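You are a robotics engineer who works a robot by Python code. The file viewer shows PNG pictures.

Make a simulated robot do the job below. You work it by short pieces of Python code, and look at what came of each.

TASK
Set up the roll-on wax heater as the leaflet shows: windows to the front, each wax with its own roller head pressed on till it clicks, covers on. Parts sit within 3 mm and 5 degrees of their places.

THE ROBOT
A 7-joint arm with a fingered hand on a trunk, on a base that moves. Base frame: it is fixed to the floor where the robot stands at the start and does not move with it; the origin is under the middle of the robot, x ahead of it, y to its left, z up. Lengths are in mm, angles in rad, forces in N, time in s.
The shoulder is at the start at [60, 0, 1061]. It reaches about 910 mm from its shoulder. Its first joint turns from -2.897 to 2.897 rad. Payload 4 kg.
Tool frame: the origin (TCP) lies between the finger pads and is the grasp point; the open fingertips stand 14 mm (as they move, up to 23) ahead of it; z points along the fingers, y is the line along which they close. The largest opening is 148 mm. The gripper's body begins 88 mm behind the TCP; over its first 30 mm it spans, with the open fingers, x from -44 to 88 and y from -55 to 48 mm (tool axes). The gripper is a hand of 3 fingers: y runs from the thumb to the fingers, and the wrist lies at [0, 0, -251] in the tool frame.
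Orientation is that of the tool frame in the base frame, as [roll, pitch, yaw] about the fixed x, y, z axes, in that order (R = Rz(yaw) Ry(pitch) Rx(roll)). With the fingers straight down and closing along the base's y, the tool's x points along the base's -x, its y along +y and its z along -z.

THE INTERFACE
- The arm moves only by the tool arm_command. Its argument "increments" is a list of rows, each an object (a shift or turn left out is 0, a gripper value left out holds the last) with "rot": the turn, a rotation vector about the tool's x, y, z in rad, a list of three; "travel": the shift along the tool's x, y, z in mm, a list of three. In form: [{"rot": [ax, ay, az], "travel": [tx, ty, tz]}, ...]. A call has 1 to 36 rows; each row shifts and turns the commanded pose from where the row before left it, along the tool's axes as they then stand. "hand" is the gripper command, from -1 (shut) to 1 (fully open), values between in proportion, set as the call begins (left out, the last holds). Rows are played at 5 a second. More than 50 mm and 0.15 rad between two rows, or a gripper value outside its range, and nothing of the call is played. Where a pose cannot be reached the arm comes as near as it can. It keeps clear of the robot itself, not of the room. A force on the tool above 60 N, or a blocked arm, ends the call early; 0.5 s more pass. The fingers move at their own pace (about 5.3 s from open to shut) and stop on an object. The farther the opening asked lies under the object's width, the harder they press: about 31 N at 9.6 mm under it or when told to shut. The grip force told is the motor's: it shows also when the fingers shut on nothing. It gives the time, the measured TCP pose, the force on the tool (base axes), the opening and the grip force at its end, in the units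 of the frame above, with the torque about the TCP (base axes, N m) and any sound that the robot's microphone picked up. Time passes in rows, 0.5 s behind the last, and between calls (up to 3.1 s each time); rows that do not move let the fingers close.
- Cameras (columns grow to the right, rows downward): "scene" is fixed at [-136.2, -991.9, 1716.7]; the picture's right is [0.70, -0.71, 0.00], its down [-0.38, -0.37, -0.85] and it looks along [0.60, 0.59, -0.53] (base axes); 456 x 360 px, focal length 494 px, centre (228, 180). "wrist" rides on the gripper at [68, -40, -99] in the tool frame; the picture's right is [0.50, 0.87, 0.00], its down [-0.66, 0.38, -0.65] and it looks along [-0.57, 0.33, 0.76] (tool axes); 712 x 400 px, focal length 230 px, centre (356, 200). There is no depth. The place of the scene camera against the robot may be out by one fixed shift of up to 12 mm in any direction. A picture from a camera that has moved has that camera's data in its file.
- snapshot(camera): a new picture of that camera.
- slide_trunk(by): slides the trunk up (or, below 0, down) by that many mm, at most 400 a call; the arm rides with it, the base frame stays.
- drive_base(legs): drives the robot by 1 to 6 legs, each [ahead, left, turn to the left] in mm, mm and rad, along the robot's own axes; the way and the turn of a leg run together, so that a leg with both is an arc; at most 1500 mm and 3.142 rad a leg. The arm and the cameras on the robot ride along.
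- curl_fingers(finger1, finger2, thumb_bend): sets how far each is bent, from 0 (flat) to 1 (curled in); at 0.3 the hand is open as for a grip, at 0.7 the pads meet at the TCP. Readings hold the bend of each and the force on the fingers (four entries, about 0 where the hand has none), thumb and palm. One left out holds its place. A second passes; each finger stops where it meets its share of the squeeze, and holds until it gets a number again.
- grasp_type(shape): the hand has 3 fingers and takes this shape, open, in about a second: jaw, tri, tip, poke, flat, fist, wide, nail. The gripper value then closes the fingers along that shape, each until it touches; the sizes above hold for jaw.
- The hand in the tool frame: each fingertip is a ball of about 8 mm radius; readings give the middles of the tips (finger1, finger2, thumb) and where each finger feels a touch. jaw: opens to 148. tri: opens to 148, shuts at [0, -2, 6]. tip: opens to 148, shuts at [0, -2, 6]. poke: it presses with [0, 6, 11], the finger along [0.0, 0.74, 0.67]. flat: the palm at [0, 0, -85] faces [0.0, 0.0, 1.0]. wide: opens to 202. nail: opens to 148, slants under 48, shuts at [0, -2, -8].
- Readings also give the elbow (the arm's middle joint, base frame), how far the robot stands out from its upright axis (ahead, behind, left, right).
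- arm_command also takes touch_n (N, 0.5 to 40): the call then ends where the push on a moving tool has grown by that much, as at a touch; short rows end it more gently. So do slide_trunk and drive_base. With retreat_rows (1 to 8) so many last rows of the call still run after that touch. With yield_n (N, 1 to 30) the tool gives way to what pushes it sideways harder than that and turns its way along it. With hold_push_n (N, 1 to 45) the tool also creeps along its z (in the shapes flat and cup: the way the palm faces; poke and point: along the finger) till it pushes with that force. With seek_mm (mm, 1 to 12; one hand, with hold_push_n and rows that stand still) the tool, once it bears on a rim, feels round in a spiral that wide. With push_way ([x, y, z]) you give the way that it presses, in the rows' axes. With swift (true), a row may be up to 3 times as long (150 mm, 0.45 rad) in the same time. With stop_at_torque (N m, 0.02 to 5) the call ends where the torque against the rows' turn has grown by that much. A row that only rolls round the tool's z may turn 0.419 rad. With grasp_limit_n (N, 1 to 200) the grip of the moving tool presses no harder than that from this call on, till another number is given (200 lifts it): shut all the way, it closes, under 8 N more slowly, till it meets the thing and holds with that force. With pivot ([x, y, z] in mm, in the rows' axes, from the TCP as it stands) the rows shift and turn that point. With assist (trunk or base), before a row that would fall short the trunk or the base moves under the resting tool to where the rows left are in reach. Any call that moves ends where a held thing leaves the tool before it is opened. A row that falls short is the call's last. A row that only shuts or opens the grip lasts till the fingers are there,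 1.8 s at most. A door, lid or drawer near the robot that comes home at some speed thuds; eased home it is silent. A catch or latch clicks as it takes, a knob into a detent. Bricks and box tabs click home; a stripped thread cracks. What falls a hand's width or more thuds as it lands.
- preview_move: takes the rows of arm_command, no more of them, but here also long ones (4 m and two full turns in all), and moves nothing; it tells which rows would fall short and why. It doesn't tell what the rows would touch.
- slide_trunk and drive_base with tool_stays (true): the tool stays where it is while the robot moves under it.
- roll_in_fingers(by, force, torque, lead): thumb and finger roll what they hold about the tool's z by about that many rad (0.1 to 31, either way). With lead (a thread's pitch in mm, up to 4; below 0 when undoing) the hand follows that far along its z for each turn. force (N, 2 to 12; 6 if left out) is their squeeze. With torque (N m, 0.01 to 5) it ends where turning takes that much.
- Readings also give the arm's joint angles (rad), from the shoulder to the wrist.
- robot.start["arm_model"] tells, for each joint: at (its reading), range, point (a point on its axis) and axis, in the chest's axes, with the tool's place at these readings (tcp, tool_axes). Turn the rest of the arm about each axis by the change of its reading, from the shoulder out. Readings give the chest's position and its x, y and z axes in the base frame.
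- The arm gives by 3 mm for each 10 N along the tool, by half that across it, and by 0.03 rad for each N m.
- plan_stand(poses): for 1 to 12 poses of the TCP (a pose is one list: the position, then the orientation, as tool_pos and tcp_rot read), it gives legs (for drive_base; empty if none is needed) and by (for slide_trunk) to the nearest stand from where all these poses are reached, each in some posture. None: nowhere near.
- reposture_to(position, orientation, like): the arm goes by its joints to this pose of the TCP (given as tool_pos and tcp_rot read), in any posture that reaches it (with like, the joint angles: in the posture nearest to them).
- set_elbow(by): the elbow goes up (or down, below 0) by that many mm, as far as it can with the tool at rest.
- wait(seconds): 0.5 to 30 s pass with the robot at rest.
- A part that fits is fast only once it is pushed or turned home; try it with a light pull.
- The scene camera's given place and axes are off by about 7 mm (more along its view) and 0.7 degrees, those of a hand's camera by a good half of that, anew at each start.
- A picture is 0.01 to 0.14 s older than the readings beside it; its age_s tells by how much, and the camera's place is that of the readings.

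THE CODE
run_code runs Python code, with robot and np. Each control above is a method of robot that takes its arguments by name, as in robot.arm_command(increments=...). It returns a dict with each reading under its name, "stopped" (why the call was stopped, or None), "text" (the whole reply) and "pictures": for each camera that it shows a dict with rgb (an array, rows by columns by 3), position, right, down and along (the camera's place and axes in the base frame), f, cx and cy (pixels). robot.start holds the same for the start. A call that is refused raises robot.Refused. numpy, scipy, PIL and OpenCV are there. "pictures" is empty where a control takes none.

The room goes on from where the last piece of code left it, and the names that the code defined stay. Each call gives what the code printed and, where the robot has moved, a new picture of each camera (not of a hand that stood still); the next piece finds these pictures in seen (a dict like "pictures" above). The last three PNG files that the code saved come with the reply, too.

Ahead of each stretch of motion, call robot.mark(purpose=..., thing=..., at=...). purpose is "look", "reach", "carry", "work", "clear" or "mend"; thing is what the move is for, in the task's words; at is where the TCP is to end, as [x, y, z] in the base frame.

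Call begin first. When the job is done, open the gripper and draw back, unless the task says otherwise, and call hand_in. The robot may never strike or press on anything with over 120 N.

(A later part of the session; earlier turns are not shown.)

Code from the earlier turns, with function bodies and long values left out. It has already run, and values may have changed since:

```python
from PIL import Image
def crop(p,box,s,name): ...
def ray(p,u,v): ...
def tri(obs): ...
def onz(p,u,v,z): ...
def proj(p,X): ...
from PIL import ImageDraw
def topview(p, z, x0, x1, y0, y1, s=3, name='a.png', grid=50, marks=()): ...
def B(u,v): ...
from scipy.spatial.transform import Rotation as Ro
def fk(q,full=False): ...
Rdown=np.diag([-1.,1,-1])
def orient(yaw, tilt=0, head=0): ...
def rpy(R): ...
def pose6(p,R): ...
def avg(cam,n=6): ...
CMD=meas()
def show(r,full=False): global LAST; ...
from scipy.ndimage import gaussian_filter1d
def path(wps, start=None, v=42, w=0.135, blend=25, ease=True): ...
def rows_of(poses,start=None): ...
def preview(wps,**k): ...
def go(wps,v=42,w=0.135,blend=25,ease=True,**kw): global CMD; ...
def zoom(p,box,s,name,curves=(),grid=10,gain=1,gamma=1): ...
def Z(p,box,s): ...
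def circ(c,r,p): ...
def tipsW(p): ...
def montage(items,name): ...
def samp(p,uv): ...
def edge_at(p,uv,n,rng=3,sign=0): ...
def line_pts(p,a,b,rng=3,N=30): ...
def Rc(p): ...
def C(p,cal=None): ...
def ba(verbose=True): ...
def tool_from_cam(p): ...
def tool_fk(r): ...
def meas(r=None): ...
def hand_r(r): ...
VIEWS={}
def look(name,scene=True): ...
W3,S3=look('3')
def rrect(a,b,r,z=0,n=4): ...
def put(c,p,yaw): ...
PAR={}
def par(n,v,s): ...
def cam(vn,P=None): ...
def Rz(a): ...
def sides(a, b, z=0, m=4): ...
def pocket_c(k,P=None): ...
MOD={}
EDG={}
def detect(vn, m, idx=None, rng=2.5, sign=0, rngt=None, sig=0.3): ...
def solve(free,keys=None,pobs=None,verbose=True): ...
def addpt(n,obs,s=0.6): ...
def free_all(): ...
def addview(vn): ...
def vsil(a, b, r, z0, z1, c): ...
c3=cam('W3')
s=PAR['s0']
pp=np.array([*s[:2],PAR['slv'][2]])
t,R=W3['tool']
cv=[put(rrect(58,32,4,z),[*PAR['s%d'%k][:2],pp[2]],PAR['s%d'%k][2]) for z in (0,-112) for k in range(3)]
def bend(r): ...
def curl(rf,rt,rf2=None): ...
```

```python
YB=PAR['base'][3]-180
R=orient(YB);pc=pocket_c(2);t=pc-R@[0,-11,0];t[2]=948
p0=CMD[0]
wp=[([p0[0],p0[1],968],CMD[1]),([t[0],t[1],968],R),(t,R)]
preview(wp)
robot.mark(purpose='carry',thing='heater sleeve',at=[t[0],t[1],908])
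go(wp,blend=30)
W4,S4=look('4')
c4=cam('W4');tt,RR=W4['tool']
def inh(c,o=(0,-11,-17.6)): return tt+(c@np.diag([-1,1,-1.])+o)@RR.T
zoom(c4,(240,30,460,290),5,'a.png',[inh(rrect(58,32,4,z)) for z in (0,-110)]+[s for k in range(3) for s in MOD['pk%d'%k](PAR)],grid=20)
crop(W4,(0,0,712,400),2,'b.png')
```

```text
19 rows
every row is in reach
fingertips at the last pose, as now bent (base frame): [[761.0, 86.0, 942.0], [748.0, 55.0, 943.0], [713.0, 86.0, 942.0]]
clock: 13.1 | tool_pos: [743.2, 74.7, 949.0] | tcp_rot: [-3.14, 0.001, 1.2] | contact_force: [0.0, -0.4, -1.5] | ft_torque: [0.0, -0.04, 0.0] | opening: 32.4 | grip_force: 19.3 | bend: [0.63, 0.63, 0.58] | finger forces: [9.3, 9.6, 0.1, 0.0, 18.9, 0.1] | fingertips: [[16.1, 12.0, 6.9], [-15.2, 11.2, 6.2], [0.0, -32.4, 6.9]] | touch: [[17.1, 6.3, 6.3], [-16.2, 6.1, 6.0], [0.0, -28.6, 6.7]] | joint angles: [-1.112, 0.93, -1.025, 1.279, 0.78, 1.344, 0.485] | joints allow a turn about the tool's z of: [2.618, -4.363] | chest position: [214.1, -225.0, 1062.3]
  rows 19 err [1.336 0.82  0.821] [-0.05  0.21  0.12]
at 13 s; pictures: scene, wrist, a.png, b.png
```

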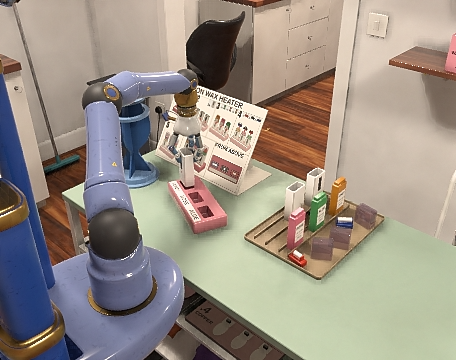

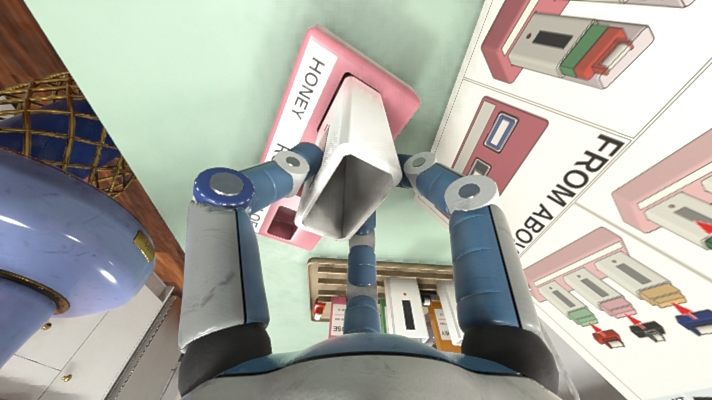

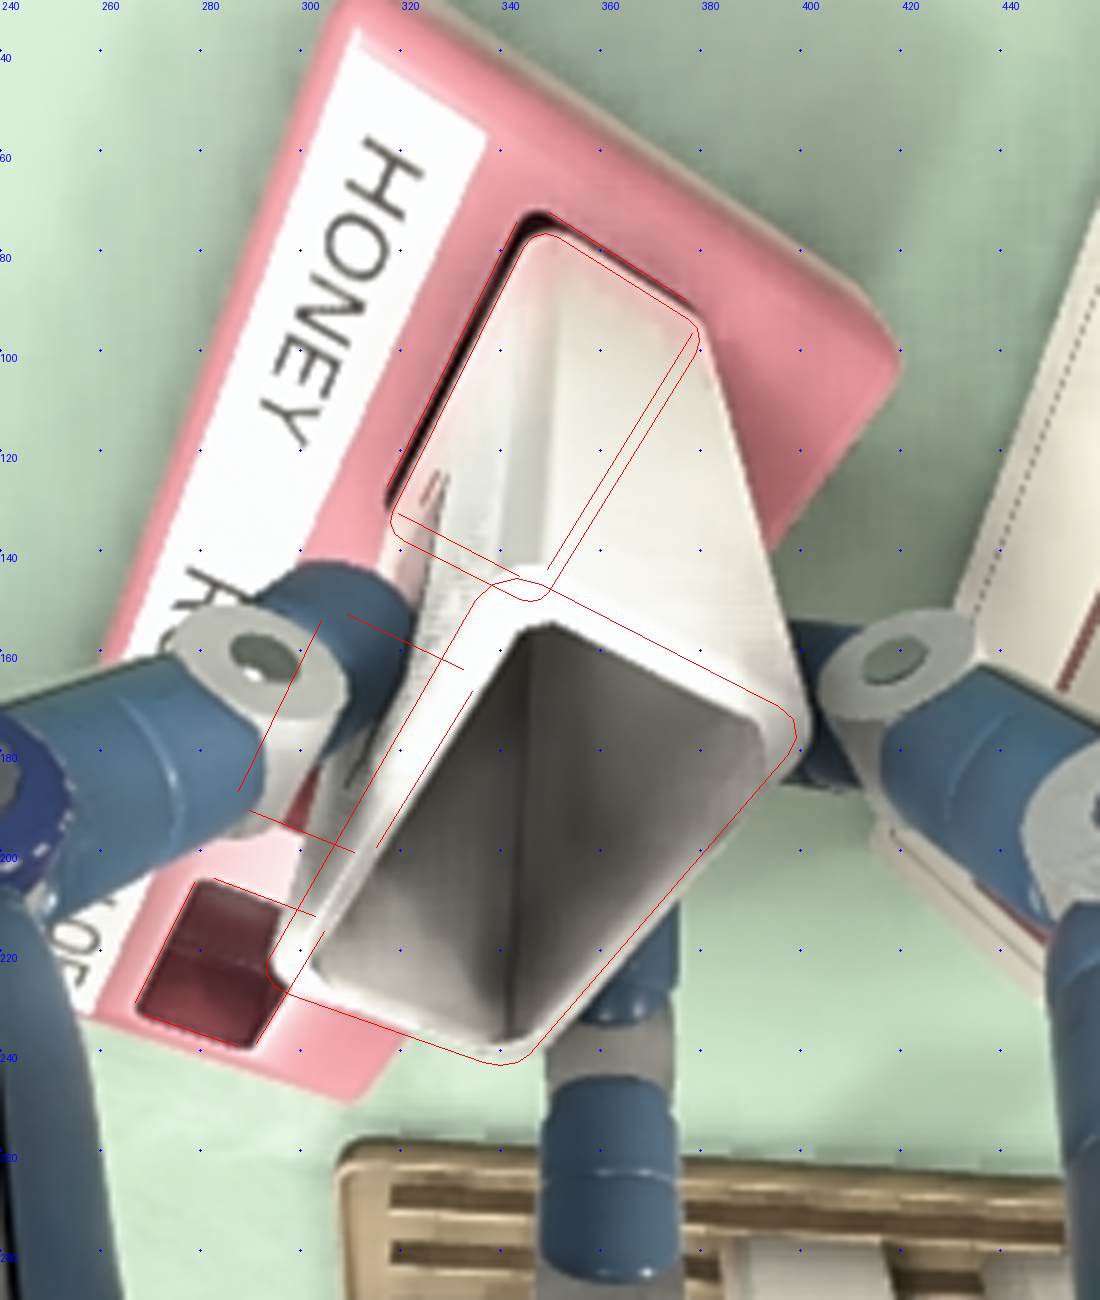

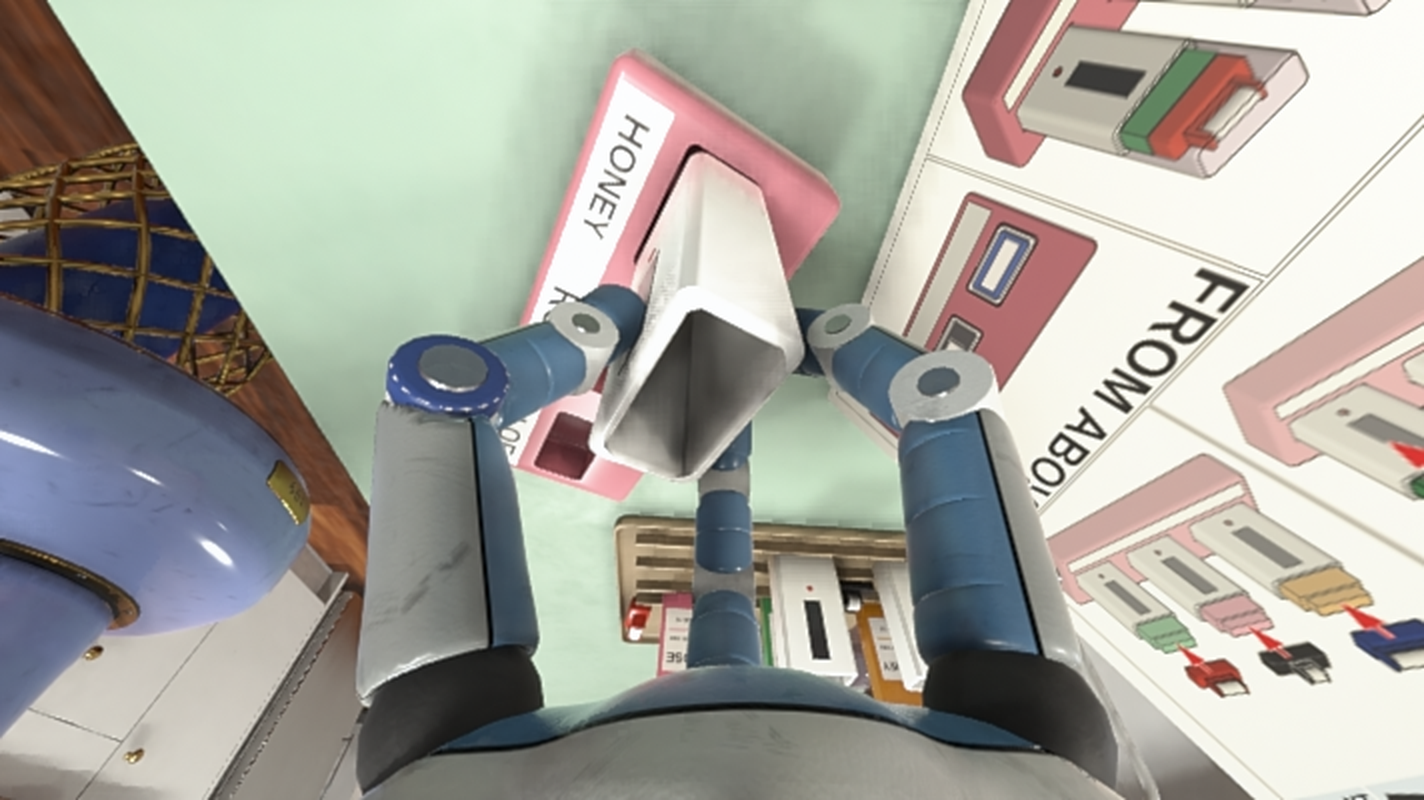

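```python
def R6(h): return Ro.from_rotvec(np.radians([h[3],h[4],0])).as_matrix()@Rz(h[5])
def put6(c,h): return h[:3]+c@R6(h).T
par('slv2',[110,57,31],[5,2,2])
def sleeve_edges(P,h,cpos):
    s=P['slv'];c=R6(h).T@(cpos-h[:3])
    # 0-3 mouth, 4-7 foot, 8-9 upright outlines
    return put6(np.concatenate([sides(s[0],s[1]),sides(P['slv2'][1],P['slv2'][2],-P['slv2'][0],6),vsil(s[3],s[4],4,-6,-100,c)]),h)
for vn in ('W2','W3'):
    MOD['sl0'+vn]=lambda P,cp=cam(vn)['position']:sleeve_edges(P,np.array([*P['s0'][:2],P['slv'][2],0,0,P['s0'][2]]),cp)
detect('W3','sl0W3',[6,7,8,9],rng=2,rngt={8:(.5,1)});detect('W2','sl0W2',[6,7,8,9],rng=1.5)
addview('W4')
detect('W4','pk2',[0,1],sign=1,rng=1.5);detect('W4','pk0',[0,1,2],sign=1,rng=2,rngt={0:(.5,1)})
solve(free_all())
par('h_4',[*inh(np.zeros(3)),0,0,YB],[5,5,5,4,4,4])
MOD['h4']=lambda P,cp=cam('W4')['position']:sleeve_edges(P,P['h_4'],cp)
for rg in (4,2):
    detect('W4','h4',[0,1,2,3],sign=1,rng=rg);detect('W4','h4',[6,7],sign=-1,rng=2);detect('W4','h4',[9],rng=rg)
    solve(['h_4'],[k for k in EDG if k[1]=='h4'],[])
def report(h,L,target,yaw):
    b=put6(np.array([0,0,-L]),h);print('foot',b,'off target (along, across, up)',Rz(yaw).T@(b-target),'tilt',h[3:5],'yaw off',h[5]-yaw)
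report(PAR['h_4'],PAR['slv2'][0],pocket_c(2),PAR['base'][3]-180)
def overlay(vn,ms,box,s,name='a.png',**k):
    c=cam(vn);zoom(c,box,s,name,[e for m in ms for e in MOD[m](PAR)],grid=20,**k)
    im=Image.open(name);d=ImageDraw.Draw(im)
    for (v,m,i),(e,_) in EDG.items():
        if v==vn and m in ms:
            for x,y in (e-box[:2])*s:d.ellipse([x-1.5,y-1.5,x+1.5,y+1.5],fill=(0,200,0))
    for m in ms:
        for i,e in enumerate(MOD[m](PAR)): d.text(tuple((proj(c,e.mean(0))-box[:2])*s),str(i),fill=(255,0,255))
    im.save(name)
overlay('W4',['h4','pk2','pk0'],(250,50,420,260),6)
```

```text
scene [-3.92  2.53 -8.04  0.22 -0.46 -0.27] +- [2.06 2.01 2.15 0.08 0.08 0.09]
wrist [-2.46 -0.44 -4.74 -0.49  0.05  0.09] +- [0.4  0.52 0.51 0.07 0.06 0.08]
base [701.27  -0.59 844.39  68.67] +- [0.44 0.42 0.65 0.09]
pock [59.7  34.29 84.89] +- [0.25 0.14 0.18]
slv [ 51.04  25.03 917.66  57.07  34.17] +- [0.28 0.17 0.71 0.72 0.58]
s0 [ 771.05 -257.      2.86] +- [0.49 0.38 0.31]
s1 [ 880.26 -251.67    2.51] +- [0.9  0.43 0.55]
s2 [ 990.58 -246.06    2.78] +- [1.26 0.59 1.01]
slv2 [113.4   58.    31.35] +- [2.67 1.2  1.35]
bad: [(('W3', 'si0', 0), 0.72), (('W2', 'sl0W2', 7), 0.6), (('S0', 'pt', 1), 0.67), (('S0', 'pt', 20), 0.64)]
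h_4 [ 734.44   78.57  965.84    0.6     0.81 -112.82] +- [0.21 0.32 0.43 0.14 0.15 0.51]
bad: [(('W4', 'h4', 0), 1.07), (('W4', 'h4', 1), 1.64), (('W4', 'h4', 3), 4.34)]
h_4 [ 735.07   77.97  965.16    0.82    1.18 -111.87] +- [0.11 0.22 0.3  0.11 0.1  0.41]
bad: [(('W4', 'h4', 0), 0.72), (('W4', 'h4', 1), 0.73)]
foot [732.743  79.594 851.792] off target (along, across, up) [-1.25   0.148  7.398] tilt [0.819 1.176] yaw off -0.5451378329136389
at 13 s; pictures: a.png
```

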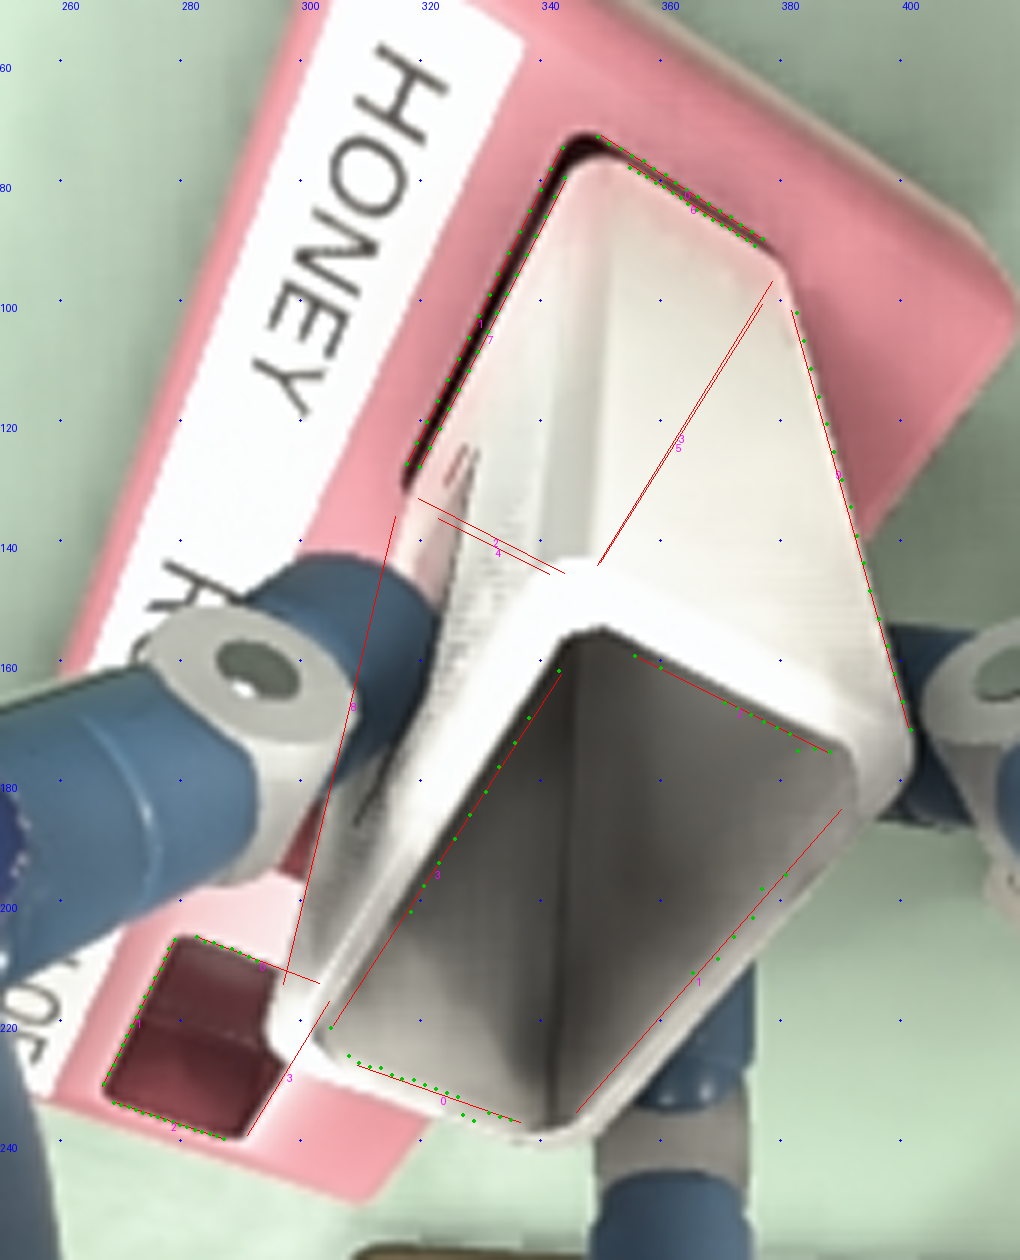

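```python
cor=put(np.array([30,17.2,0]),pocket_c(0),PAR['base'][3])
print([(d,proj(cam('W3'),cor-[0,0,d]).round(1)) for d in (20,24,28,32)])
YB=PAR['base'][3]-180
def align(h,L,target,yaw,k=1.0):
    # commanded pose that brings the held part's foot to target, upright
    Rh=R6(h);dR=Ro.from_rotvec(k*Ro.from_matrix(Rz(yaw)@Rh.T).as_rotvec()).as_matrix()
    b=put6(np.array([0,0,-L]),h)
    return np.array(target)+dR@(CMD[0]-b),dR@CMD[1]
up=np.array([0,0,1.])
p,R=align(PAR['h_4'],112,pocket_c(2),YB,0.9)
print(p-CMD[0])
go([(p+4*up,R),(p-32*up,R)],v=4,blend=0,ease=False,touch_n=6)
print('depth',p[2]-meas()[0][2])
W5,S5=look('5')
```

```text
[(20, array([615.4, 151.8])), (24, array([611.6, 149.5])), (28, array([607.9, 147.3])), (32, array([604.2, 145.2]))]
[-2.341  0.195 -8.58 ]
clock: 16.1 | tool_pos: [740.5, 74.9, 911.2] | tcp_rot: [3.124, 0.005, 1.207] | contact_force: [-0.5, -0.8, 0.4] | ft_torque: [0.01, 0.05, -0.03] | opening: 33.1 | grip_force: 11.8 | bend: [0.63, 0.63, 0.57] | finger forces: [6.3, 5.8, 0.0, 0.0, 12.5, 0.2] | fingertips: [[17.2, 10.7, 6.0], [-18.2, 11.8, 6.7], [0.0, -34.3, 6.7]] | touch: [[16.9, 5.3, 5.5], [-17.9, 4.1, 6.5], [-0.1, -29.1, 6.6]] | joint angles: [-1.129, 0.958, -0.993, 1.349, 0.792, 1.241, 0.461] | joints allow a turn about the tool's z of: [2.618, -4.363] | chest position: [214.0, -225.0, 1062.3] | stopped in row 11: the force on the tool changed by as much as was asked; the commanded pose now lies on the row's line, as far along as the tool got
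  rows 11 err [1.152 0.845 3.326] [0.11 0.21 0.1 ]
depth 28.6740201246663
at 16 s; pictures: scene, wrist
```

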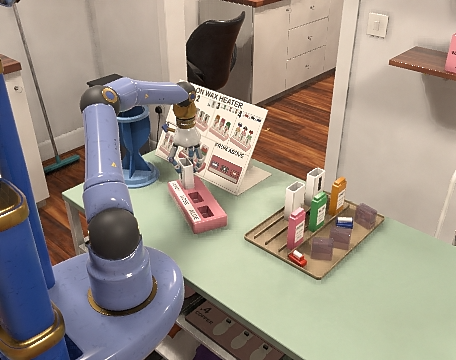

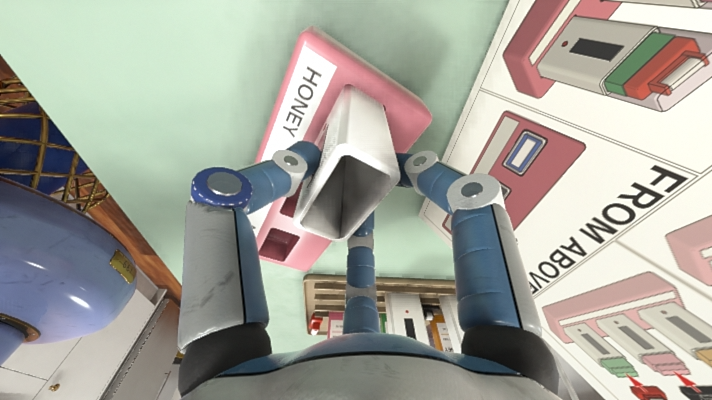

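```python
p0,R0=CMD
robot.mark(purpose='clear',thing='heater sleeve',at=[p0[0],p0[1],970])
curl(38,50)
R=orient(2.7-180);t=np.array([*PAR['s1'][:2],900])-R@[0,-12,0]
wp=[([p0[0],p0[1],972],R0),([t[0],t[1],968],R),([t[0],t[1],942],R)]
preview(wp+[(t,R)])
robot.mark(purpose='reach',thing='second heater sleeve',at=t.tolist())
go(wp,blend=22)
W6,S6=look('6')
overlay('W6',['si1','si2'],(200,0,520,300),4)
zoom(cam('S6'),(160,140,240,240),10,'b.png',[put(rrect(58,32,4),pocket_c(2)+[0,0,82],YB)]+[e for k in range(3) for e in MOD['pk%d'%k](PAR)])
```

```text
clock: 17.4 | tool_pos: [740.8, 75.0, 910.8] | tcp_rot: [3.123, 0.005, 1.207] | contact_force: [0.3, -0.4, -0.1] | mean force: [-0.27, -0.04, 0.19] | ft_torque: [-0.01, 0.03, 0.0] | opening: 63.6 | grip_force: 0.1 | bend: [0.53, 0.53, 0.47] | finger forces: [0.0, 0.1, 0.1, 0.0, 0.1, 0.0] | fingertips: [[33.7, 19.8, 6.2], [-35.4, 20.3, 6.7], [0.0, -50.5, 5.6]] | joint angles: [-1.129, 0.96, -0.993, 1.349, 0.792, 1.239, 0.463] | chest position: [214.0, -225.0, 1062.3]
14 rows
every row is in reach
fingertips at the last pose, as now bent (base frame): [[914.0, -283.0, 896.0], [845.0, -286.0, 895.0], [877.0, -214.0, 895.0]]
clock: 20.5 | tool_pos: [879.4, -266.9, 941.4] | tcp_rot: [3.136, 0.0, 0.042] | contact_force: [0.5, 0.7, 0.3] | ft_torque: [0.0, 0.02, 0.01] | opening: 63.5 | grip_force: 0.1 | bend: [0.53, 0.53, 0.47] | finger forces: [0.0, 0.0, 0.0, 0.0, 0.0, 0.1] | fingertips: [[33.7, 19.8, 6.2], [-34.3, 19.6, 6.5], [0.0, -50.5, 5.6]] | joint angles: [-0.361, 1.121, -1.121, 0.951, 0.942, 1.501, 1.066] | joints allow a turn about the tool's z of: [1.92, -4.363] | chest position: [214.9, -224.4, 1062.1]
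  rows 13 err [-1.709 -2.288  1.489] [-0.3   0.05 -0.31]
at 20 s; pictures: scene, wrist, a.png, b.png
```

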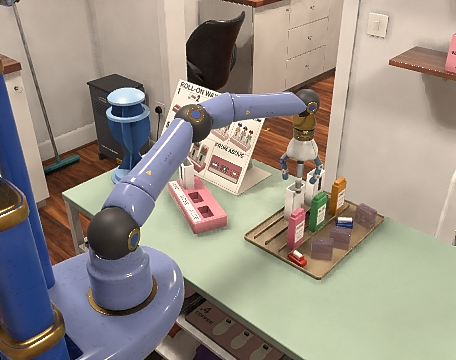

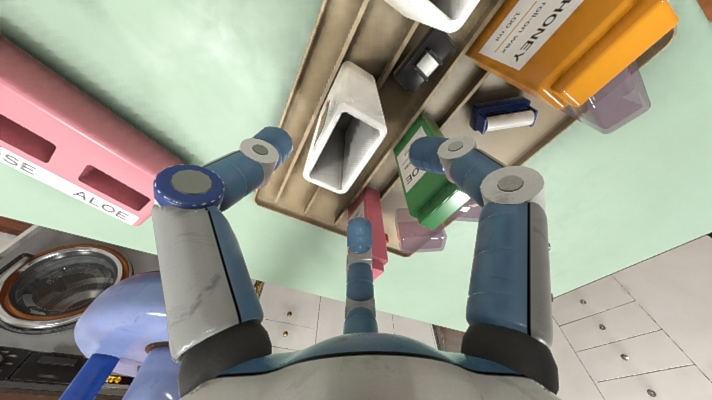

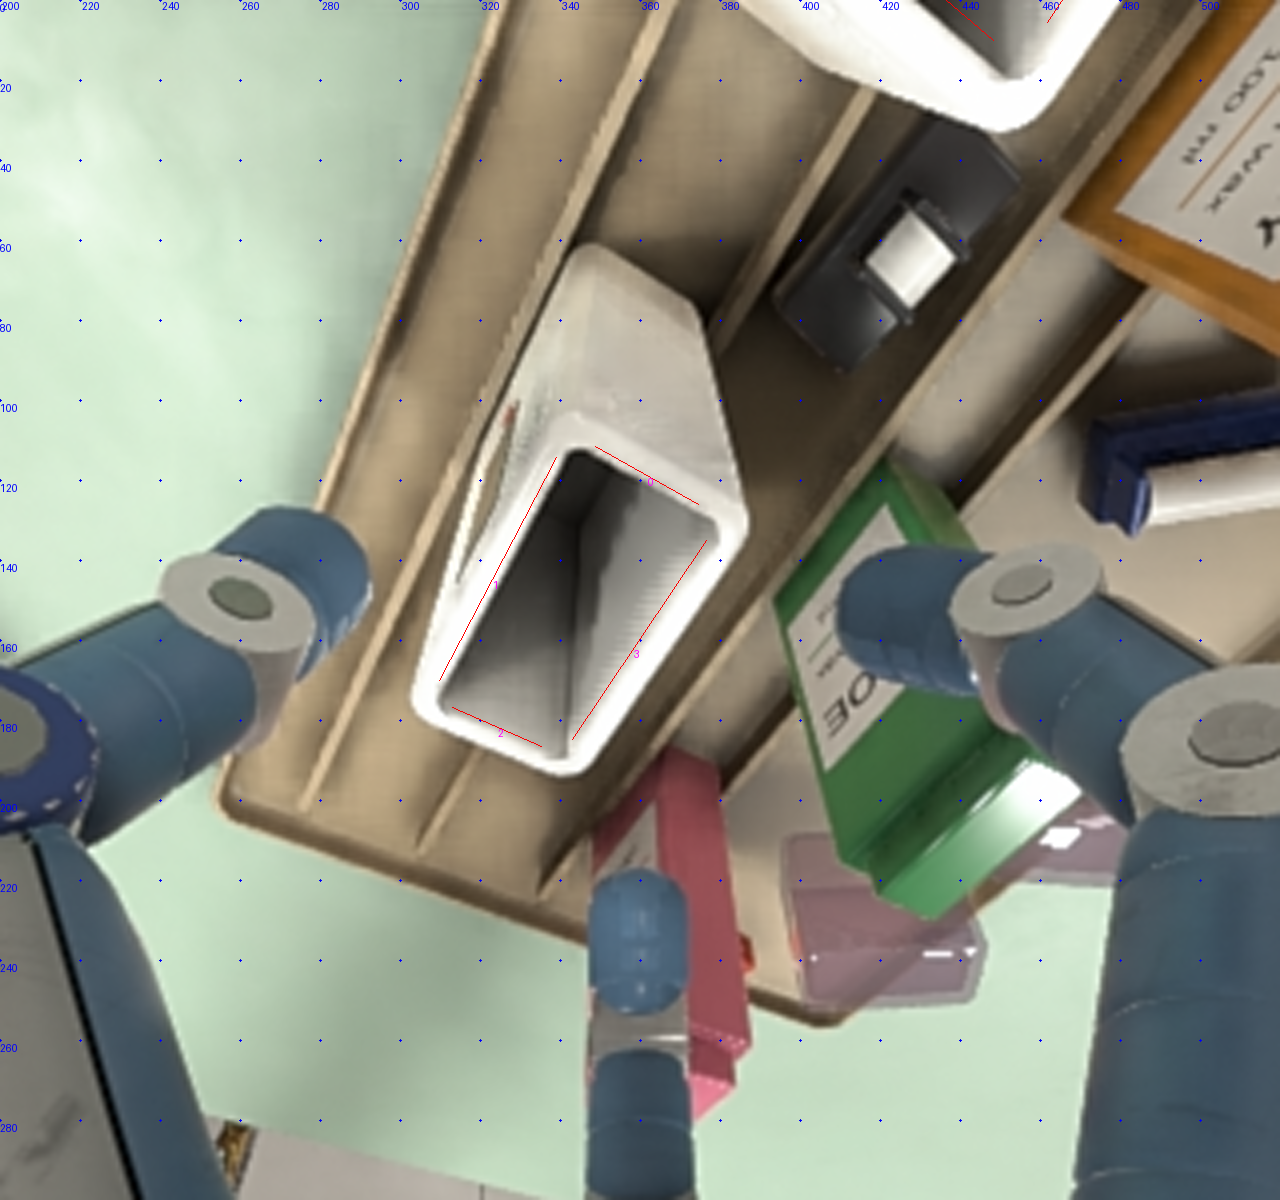

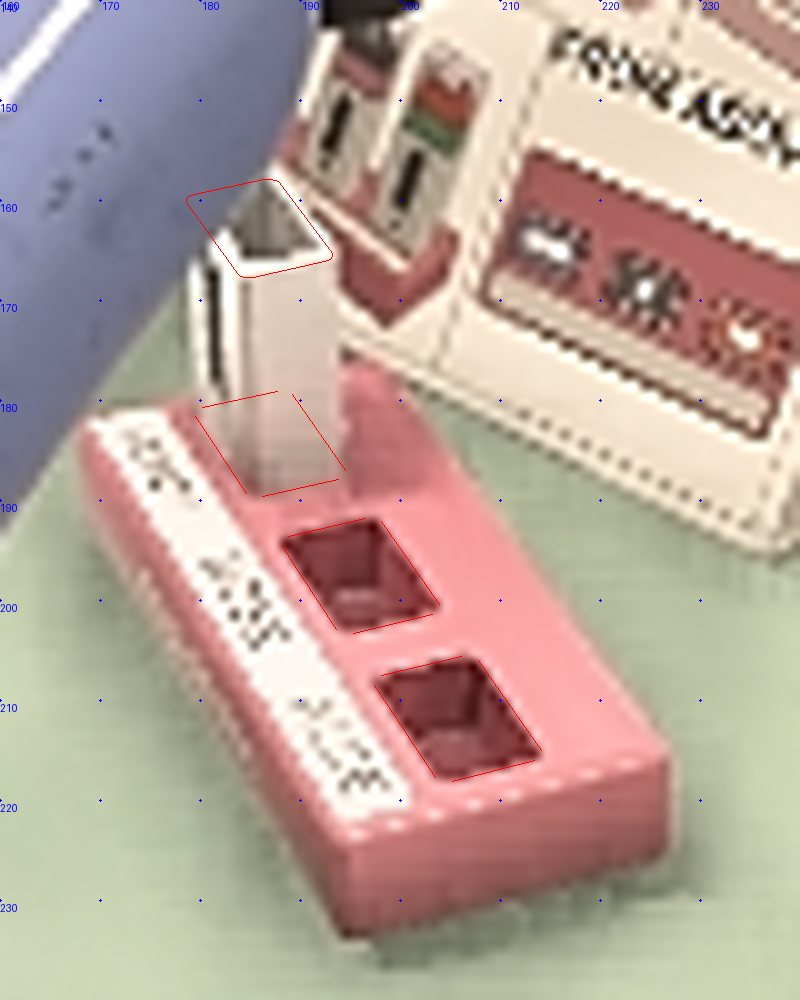

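```python
# re-anchor the bookkeeping of the commanded pose (after a stop it lies on the row's line)
dR=Ro.from_rotvec(-np.radians([0.11,0.21,0.1])).as_matrix();pt=p0-np.array([1.152,0.845,0])
CMD=(pt+dR@(CMD[0]-p0),dR@CMD[1]);m=meas();print('err now',m[0]-CMD[0],np.degrees(Ro.from_matrix(m[1]@CMD[1].T).as_rotvec()))
def go(wps,v=42,w=0.135,blend=25,ease=True,extra=0,**kw):
    global CMD
    poses=path(wps,v=v,w=w,blend=blend,ease=ease);poses+=[poses[-1]]*extra;rows=rows_of(poses)
    for i in range(0,len(rows),36):
        r=robot.arm_command(increments=rows[i:i+36],**kw)
        if r['stopped']:break
    show(r);m=meas()
    if r['stopped']:
        PP=[CMD]+poses;best=None
        for (a,Ra),(b,Rb) in zip(PP[:-1],PP[1:]):
            t=np.clip((m[0]-a)@(b-a)/max((b-a)@(b-a),1e-9),0,1);q=a+t*(b-a);dd=np.linalg.norm(q-m[0])
            if best is None or dd<best[0]:best=(dd,q,Ra@Ro.from_rotvec(t*Ro.from_matrix(Ra.T@Rb).as_rotvec()).as_matrix())
        CMD=best[1:]
    else: CMD=poses[-1]
    print('  rows',len(rows),'at',m[0],'err',m[0]-CMD[0],np.degrees(Ro.from_matrix(m[1]@CMD[1].T).as_rotvec()).round(2))
    return r
addview('W6');detect('W6','si1',sign=1,rng=3.5);detect('W6','pk0',sign=1,rng=3)
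addpt('rail',[('W6',200+303/4,809/4)])
solve(free_all(),verbose=2)
overlay('W6',['si1','pk0','pk1'],(0,60,420,260),3)
```

```text
err now [ 0.151 -1.261  0.326] [-0.193  0.263 -0.206]
scene [-3.47  2.71 -8.28  0.23 -0.47 -0.21] +- [1.92 1.83 1.99 0.07 0.08 0.07]
wrist [-2.58 -0.75 -4.93 -0.5   0.06  0.15] +- [0.27 0.36 0.4  0.06 0.04 0.06]
base [701.2   -0.61 844.56  68.64] +- [0.21 0.24 0.38 0.07]
pock [59.81 34.29 84.95] +- [0.18 0.13 0.14]
slv [ 50.93  25.05 917.63  57.53  34.01] +- [0.16 0.11 0.37 0.6  0.55]
s0 [ 770.81 -257.24    2.85] +- [0.24 0.22 0.31]
s1 [ 880.04 -252.04    2.22] +- [0.33 0.26 0.35]
s2 [ 990.26 -246.49    2.72] +- [0.7  0.45 1.01]
p_leaf [842.29 -44.48 803.71] +- [1.56 2.19 1.94]
p_leaf2 [1034.73  -33.09  801.12] +- [4.39 3.33 2.95]
p_rail [ 716.1 -239.4  814.1] +- [0.42 0.49 1.17]
vW0 [-0.02 -0.05 -0.01  0.01 -0.    0.  ] +- [0.46 0.45 0.49 0.05 0.05 0.06]
vW1 [ 0.17 -0.17 -0.04  0.05 -0.01 -0.03] +- [0.34 0.42 0.4  0.05 0.05 0.05]
vW2 [ 0.4   0.27  0.02 -0.02  0.03  0.  ] +- [0.33 0.34 0.39 0.05 0.05 0.05]
vW3 [-0.44  0.29 -0.11 -0.08 -0.02  0.03] +- [0.3  0.32 0.33 0.05 0.05 0.05]
slv2 [112.68  58.22  31.71] +- [2.22 1.   0.76]
vW4 [ 0.04  0.14  0.03 -0.01 -0.02 -0.02] +- [0.27 0.32 0.35 0.05 0.05 0.05]
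vW6 [-0.2  -0.49 -0.    0.03  0.01  0.02] +- [0.35 0.39 0.4  0.06 0.05 0.05]
bad: [(('W3', 'si0', 0), 0.82), (('W2', 'sl0W2', 7), 0.61), (('W4', 'h4', 0), 0.65), (('W4', 'h4', 1), 0.74), (('W6', 'si1', 3), 0.96), (('S0', 'pt', 1), 0.7), (('S0', 'pt', 20), 0.62), (('W1', 'pt', 27), 1.03)]
at 20 s; pictures: a.png
```

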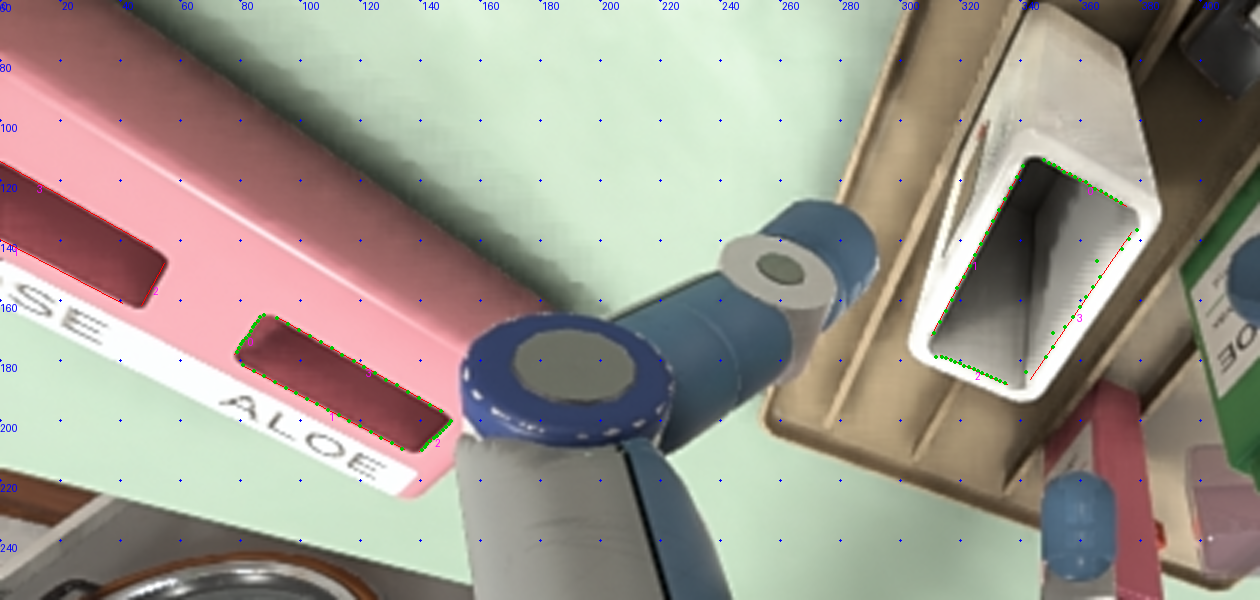

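```python
def comp(p,R,k=1.0):
    # command that should give the measured pose (p,R), going by the present tracking error
    m=meas();return np.array(p)-k*(m[0]-CMD[0]),Ro.from_rotvec(-k*Ro.from_matrix(m[1]@CMD[1].T).as_rotvec()).as_matrix()@R
R=orient(2.5-180);t=np.array([*PAR['s1'][:2],900])-R@[0,-11,0]
go([comp(t,R,.8)],v=20)
t,R=meas();print('in tool',R.T@(np.array([*PAR['s1'][:2],917.6])-t))
curl(19,31.5)
```

```text
clock: 21.8 | tool_pos: [880.3, -263.1, 899.5] | tcp_rot: [-3.14, -0.006, 0.041] | contact_force: [-0.4, 0.8, -0.1] | ft_torque: [-0.05, 0.01, 0.0] | opening: 63.5 | grip_force: 0.0 | bend: [0.53, 0.53, 0.47] | finger forces: [0.0, 0.0, 0.1, 0.1, 0.0, 0.0] | fingertips: [[33.7, 19.8, 6.2], [-34.3, 19.6, 6.5], [0.0, -50.5, 5.6]] | joint angles: [-0.377, 1.161, -1.08, 1.018, 0.963, 1.408, 1.042] | joints allow a turn about the tool's z of: [1.92, -4.363] | chest position: [214.9, -224.3, 1062.1]
  rows 4 at [ 880.077 -262.718  900.201] err [-0.321 -0.693  0.462] [-0.05 -0.07 -0.3 ]
in tool [  0.489 -10.693 -17.38 ]
clock: 23.0 | tool_pos: [880.3, -263.0, 899.4] | tcp_rot: [-3.14, -0.006, 0.041] | contact_force: [-0.9, -0.2, -0.5] | mean force: [-0.28, 0.06, -0.08] | ft_torque: [-0.04, 0.0, 0.0] | opening: 31.2 | grip_force: 13.7 | bend: [0.66, 0.66, 0.56] | finger forces: [5.9, 7.4, 0.0, 0.0, 13.4, 0.1] | fingertips: [[12.7, 8.7, 5.6], [-12.6, 9.4, 5.1], [0.0, -34.7, 7.6]] | touch: [[12.5, 3.4, 5.5], [-13.5, 4.2, 5.8], [0.1, -29.5, 5.9]] | joint angles: [-0.377, 1.159, -1.08, 1.018, 0.963, 1.408, 1.042] | chest position: [215.0, -224.3, 1062.1]
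at 23 s; pictures: scene, wrist
```

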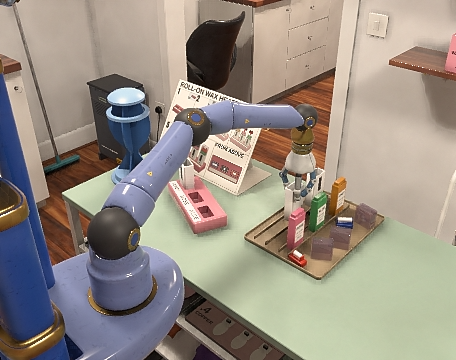

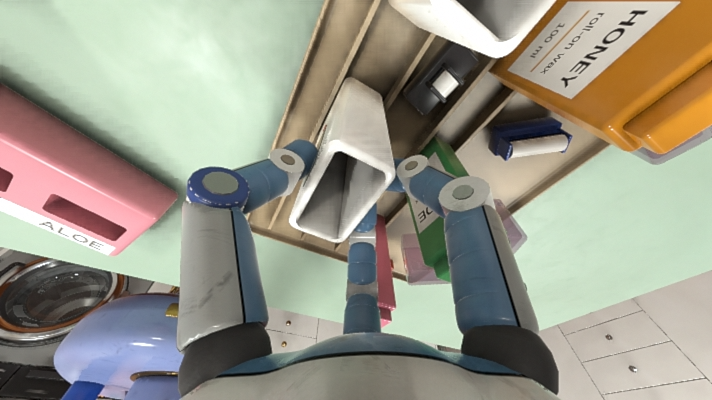

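```python
def detect(vn,m,idx=None,rng=2.5,sign=0,rngt=None,sig=0.3,slope=None,col=None):
    c=cam(vn);S=MOD[m](PAR);cen=proj(c,S.reshape(-1,3).mean(0))
    for i in (range(len(S)) if idx is None else idx):
        A,B=proj(c,S[i]);L=np.linalg.norm(B-A);d=(B-A)/L;n=np.array([-d[1],d[0]])
        cen=proj(c,S[i//4*4:i//4*4+4].reshape(-1,3).mean(0))
        if n@((A+B)/2-cen)<0:n=-n
        t0,t1=(rngt or {}).get(i,(0,1));A,B=A+t0*(B-A),A+t1*(B-A);L*=t1-t0
        N=int(np.clip(L,5,40));tt=np.linspace(0,1,N);uv=A+tt[:,None]*(B-A)
        ok=(uv[:,0]>3)&(uv[:,1]>3)&(uv[:,0]<c['cx']*2-3)&(uv[:,1]<c['cy']*2-3)
        if ok.sum()<4: EDG.pop((vn,m,i),None);continue
        uv=uv[ok];tt=np.linspace(-1,1,len(uv))
        sm=min(rng,max(.5,L*0.04)) if slope is None else slope
        off=np.arange(-rng,rng+.01,.125);sl=np.arange(-sm,sm+.01,.125)
        D=off[:,None,None]+sl[None,:,None]*tt[None,None]
        Pq=uv[None,None]+D[...,None]*n
        G=samp(c,Pq+.8*n)-samp(c,Pq-.8*n)
        g=np.clip(G@np.array(col,float),0,None) if col is not None else np.linalg.norm(G,axis=-1) if sign==0 else np.clip(G.sum(-1)*sign,0,None)
        g=gaussian_filter1d((g**.6).mean(-1),1.5,axis=0,mode='nearest');k,j=np.unravel_index(g.argmax(),g.shape)
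        if k in(0,len(off)-1): EDG.pop((vn,m,i),None);continue
        e=Pq[k,j][[len(uv)//8,len(uv)-1-len(uv)//8]];EDG[(vn,m,i)]=(e,sig)
def sleeve_edges2(h,cpos):
    c=R6(h).T@(cpos-h[:3])
    # 0-3 mouth, 4-7 foot, 8-11 outer rim, 12-13 upright outlines
    return put6(np.concatenate([sides(51,25),sides(57.6,31.6,-111.5,6),sides(57.4,31.6,-.8,6),vsil(58,32.4,3,-6,-100,c)]),h)
def h_from_tool(vn,o,Rrel=None):
    t,R=VIEWS[vn]['tool'];Rh=R@(Rdown if Rrel is None else Rrel);return h_of(t+R@np.array(o),Rh)
def h_of(p,Rh):
    z=Rh[:,2];rv=np.cross(up,z);s=np.linalg.norm(rv);rv=rv*np.arctan2(s,z[2])/max(s,1e-9)
    Y=Ro.from_rotvec(-rv).as_matrix()@Rh
    return np.array([*p,*np.degrees(rv[:2]),np.degrees(np.arctan2(Y[1,0],Y[0,0]))])
def rel(vn,h):
    t,R=VIEWS[vn]['tool'];return R.T@(h[:3]-t),R.T@R6(h)
def fit_sleeve(vn,h0,inner=(2,3),foot=(6,7),rim=(8,9),vert=(13,),rngt={9:(.35,1)}):
    n='h_'+vn;par(n,h0,[3,3,3,3,3,3]);MOD[n]=lambda P,cp=cam(vn)['position']:sleeve_edges2(P[n],cp)
    for rg in (4,2.5,1.5):
        detect(vn,n,inner,sign=1,rng=rg,rngt=rngt);detect(vn,n,foot,rng=min(rg,2),sign=-1,rngt=rngt);detect(vn,n,vert,rng=rg,rngt=rngt)
        if rg<4: detect(vn,n,rim,rng=rg,sign=-1,rngt=rngt)
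        solve([n],[k for k in EDG if k[1]==n],[],verbose=rg<2)
    return PAR[n]
print('check on W3',fit_sleeve('W3',[*PAR['s0'][:2],917.6,0,0,2.8],foot=(6,)))
W7,S7=look('7')
h=fit_sleeve('W7',h_from_tool('W7',[0,-13,-17.5]),foot=(6,))
overlay('W7',['h_W7'],(250,50,420,260),6)
print(put6(np.array([0,0,-112]),h),PAR['s1'])
```

```text
h_W3 [ 771.22 -256.99  916.39   -0.39    0.42    2.88] +- [0.41 0.27 0.91 0.25 0.15 0.33]
bad: []
check on W3 [ 771.219 -256.988  916.388   -0.391    0.42     2.878]
h_W7 [ 879.88 -249.04  917.28   -1.72   -0.53 -176.34] +- [0.38 0.23 0.84 0.24 0.15 0.32]
bad: []
[ 880.915 -252.414  805.34 ] [ 880.038 -252.044    2.223]
at 23 s; pictures: a.png
```

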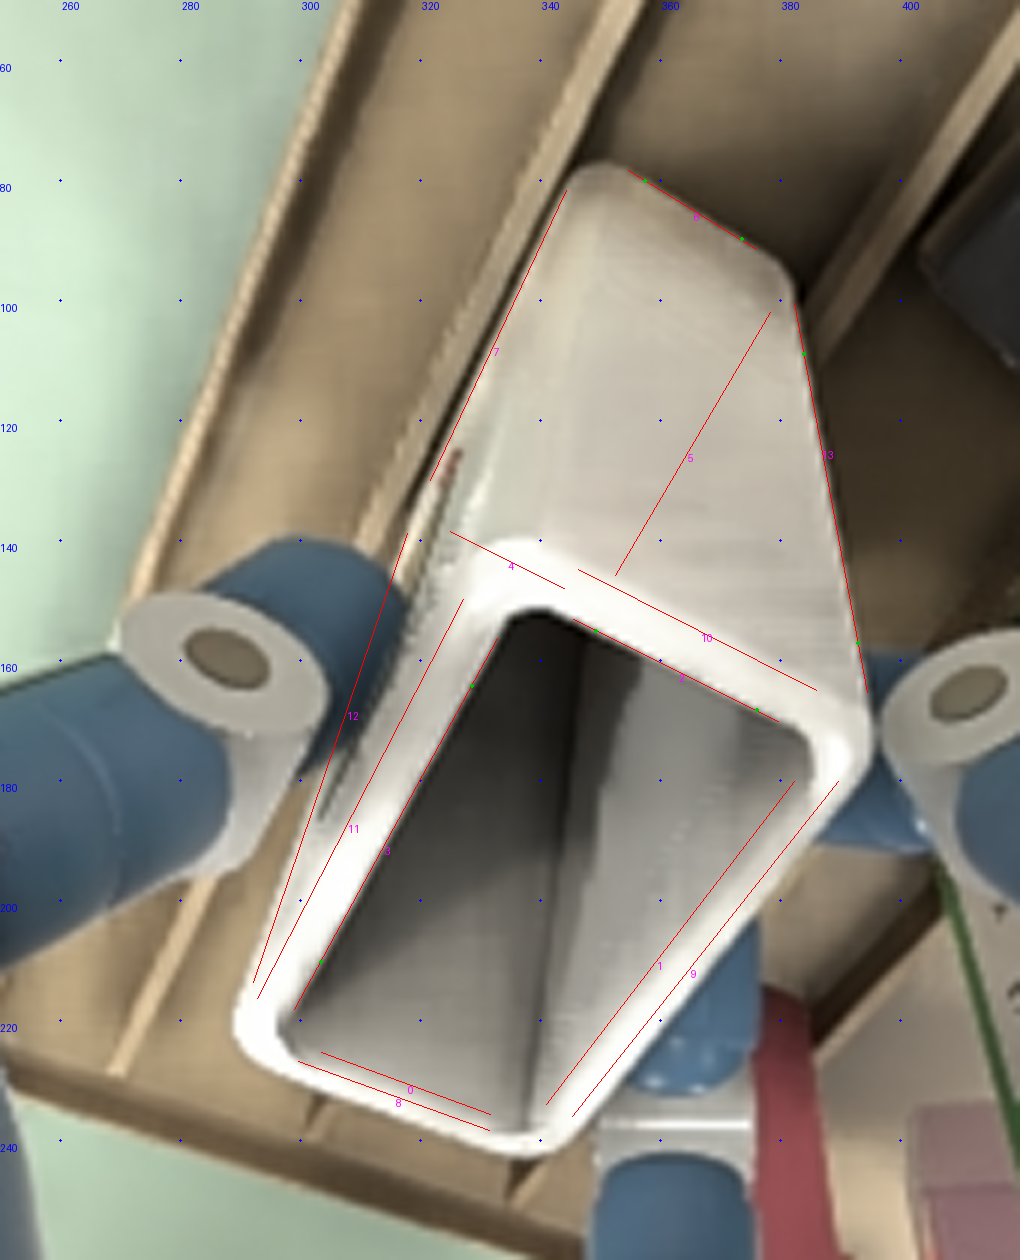

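```python
par('sd',[51,25,58.5,32.5,4,111.5,0],[2,2,2,2,1.5,3,1])
def sleeve_edges2(h,cpos,P=None):
    s=(P or PAR)['sd'];c=R6(h).T@(cpos-h[:3])
    return put6(np.concatenate([sides(s[0],s[1]),sides(s[2],s[3],-s[5],6),sides(s[2],s[3],s[6],6),vsil(s[2],s[3],s[4],-6,-100,c)]),h)
for k in [k for k in EDG if k[1] in('h4','h_W3','sl0W2','sl0W3') or (k[0] in('W3','W6') and k[1] in('si0','si1'))]: EDG.pop(k)
for vn,sn,fl in (('W2','s0',0),('W3','s0',0),('W6','s1',180),('W3','s1',0)):
    MOD[sn+vn]=lambda P,cp=cam(vn)['position'],sn=sn,fl=fl:sleeve_edges2(np.array([*P[sn][:2],P['slv'][2],0,0,P[sn][2]+fl]),cp,P)
detect('W3','s0W3',[0,1,2,3],sign=1,rng=2.5);detect('W3','s0W3',[6,9,13],rng=3.5)
detect('W6','s1W6',[0,1,2,3],sign=1,rng=2.5);detect('W6','s1W6',[6,8,9,12,13],rng=3.5,sign=-1)
detect('W3','s1W3',[1,2],sign=1,rng=2.5)
detect('W2','s0W2',[12,13],rng=2,sign=-1)
def fit_sleeve(vn,h0,inner=(0,1,2,3),foot=(6,7),rim=(8,9),vert=(13,),rngt={}):
    n='h_'+vn;par(n,h0,[3,3,3,3,3,3]);MOD[n]=lambda P,cp=cam(vn)['position']:sleeve_edges2(P[n],cp,P)
    for k in [k for k in EDG if k[1]==n]:EDG.pop(k)
    for rg in (5,3.5,2.5):
        detect(vn,n,inner if rg<4 else [i for i in inner if i>1],sign=1,rng=rg,rngt=rngt);detect(vn,n,foot,rng=min(rg,2),sign=-1,rngt=rngt);detect(vn,n,vert,rng=rg,rngt=rngt)
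        if rg<4: detect(vn,n,rim,rng=rg,sign=-1,rngt=rngt)
        solve([n],[k for k in EDG if k[1]==n],[],verbose=rg<3)
    return PAR[n]
fit_sleeve('W7',h,foot=(6,))
solve(free_all()+['h_W7'])
h=fit_sleeve('W7',PAR['h_W7'],foot=(6,))
overlay('W7',['h_W7'],(250,50,420,260),6)
print(put6(np.array([0,0,-112]),h),PAR['s1'])
```

```text
h_W7 [ 880.57 -248.74  918.86   -1.97   -0.12 -176.47] +- [0.15 0.1  0.19 0.23 0.09 0.23]
bad: [(('W7', 'h_W7', 1), 0.76)]
scene [-2.95  2.24 -8.58  0.21 -0.5  -0.21] +- [2.02 1.98 2.09 0.08 0.08 0.08]
wrist [-2.78 -0.53 -4.97 -0.45  0.1   0.17] +- [0.34 0.48 0.47 0.07 0.05 0.07]
base [700.96  -0.61 844.59  68.63] +- [0.42 0.39 0.62 0.09]
pock [59.8  34.33 84.91] +- [0.19 0.14 0.17]
slv [ 50.33  24.97 917.74  58.    32.  ] +- [0.3  0.24 0.55 5.   5.  ]
s0 [ 770.8  -257.34    2.91] +- [0.25 0.23 0.23]
s1 [ 879.89 -252.17    2.43] +- [0.35 0.28 0.23]
s2 [ 989.72 -246.66    2.7 ] +- [0.73 0.48 1.  ]
slv2 [110.  57.  31.] +- [5. 2. 2.]
sd [ 51.25  25.08  59.53  33.46   5.24 111.29  -0.61] +- [0.17 0.12 0.63 0.33 0.79 1.7  0.33]
h_W7 [ 880.12 -248.74  918.67   -2.05   -0.06 -176.48] +- [0.37 0.32 0.6  0.26 0.12 0.24]
bad: [(('W7', 'h_W7', 1), 0.79), (('S0', 'pt', 1), 0.7), (('S0', 'pt', 20), 0.64), (('W1', 'pt', 27), 1.02)]
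h_W7 [ 880.1  -248.79  918.58   -2.1    -0.05 -176.45] +- [0.15 0.1  0.19 0.24 0.09 0.22]
bad: [(('W7', 'h_W7', 1), 0.78)]
[ 880.195 -252.89   806.653] [ 879.89  -252.171    2.43 ]
at 23 s; pictures: a.png
```

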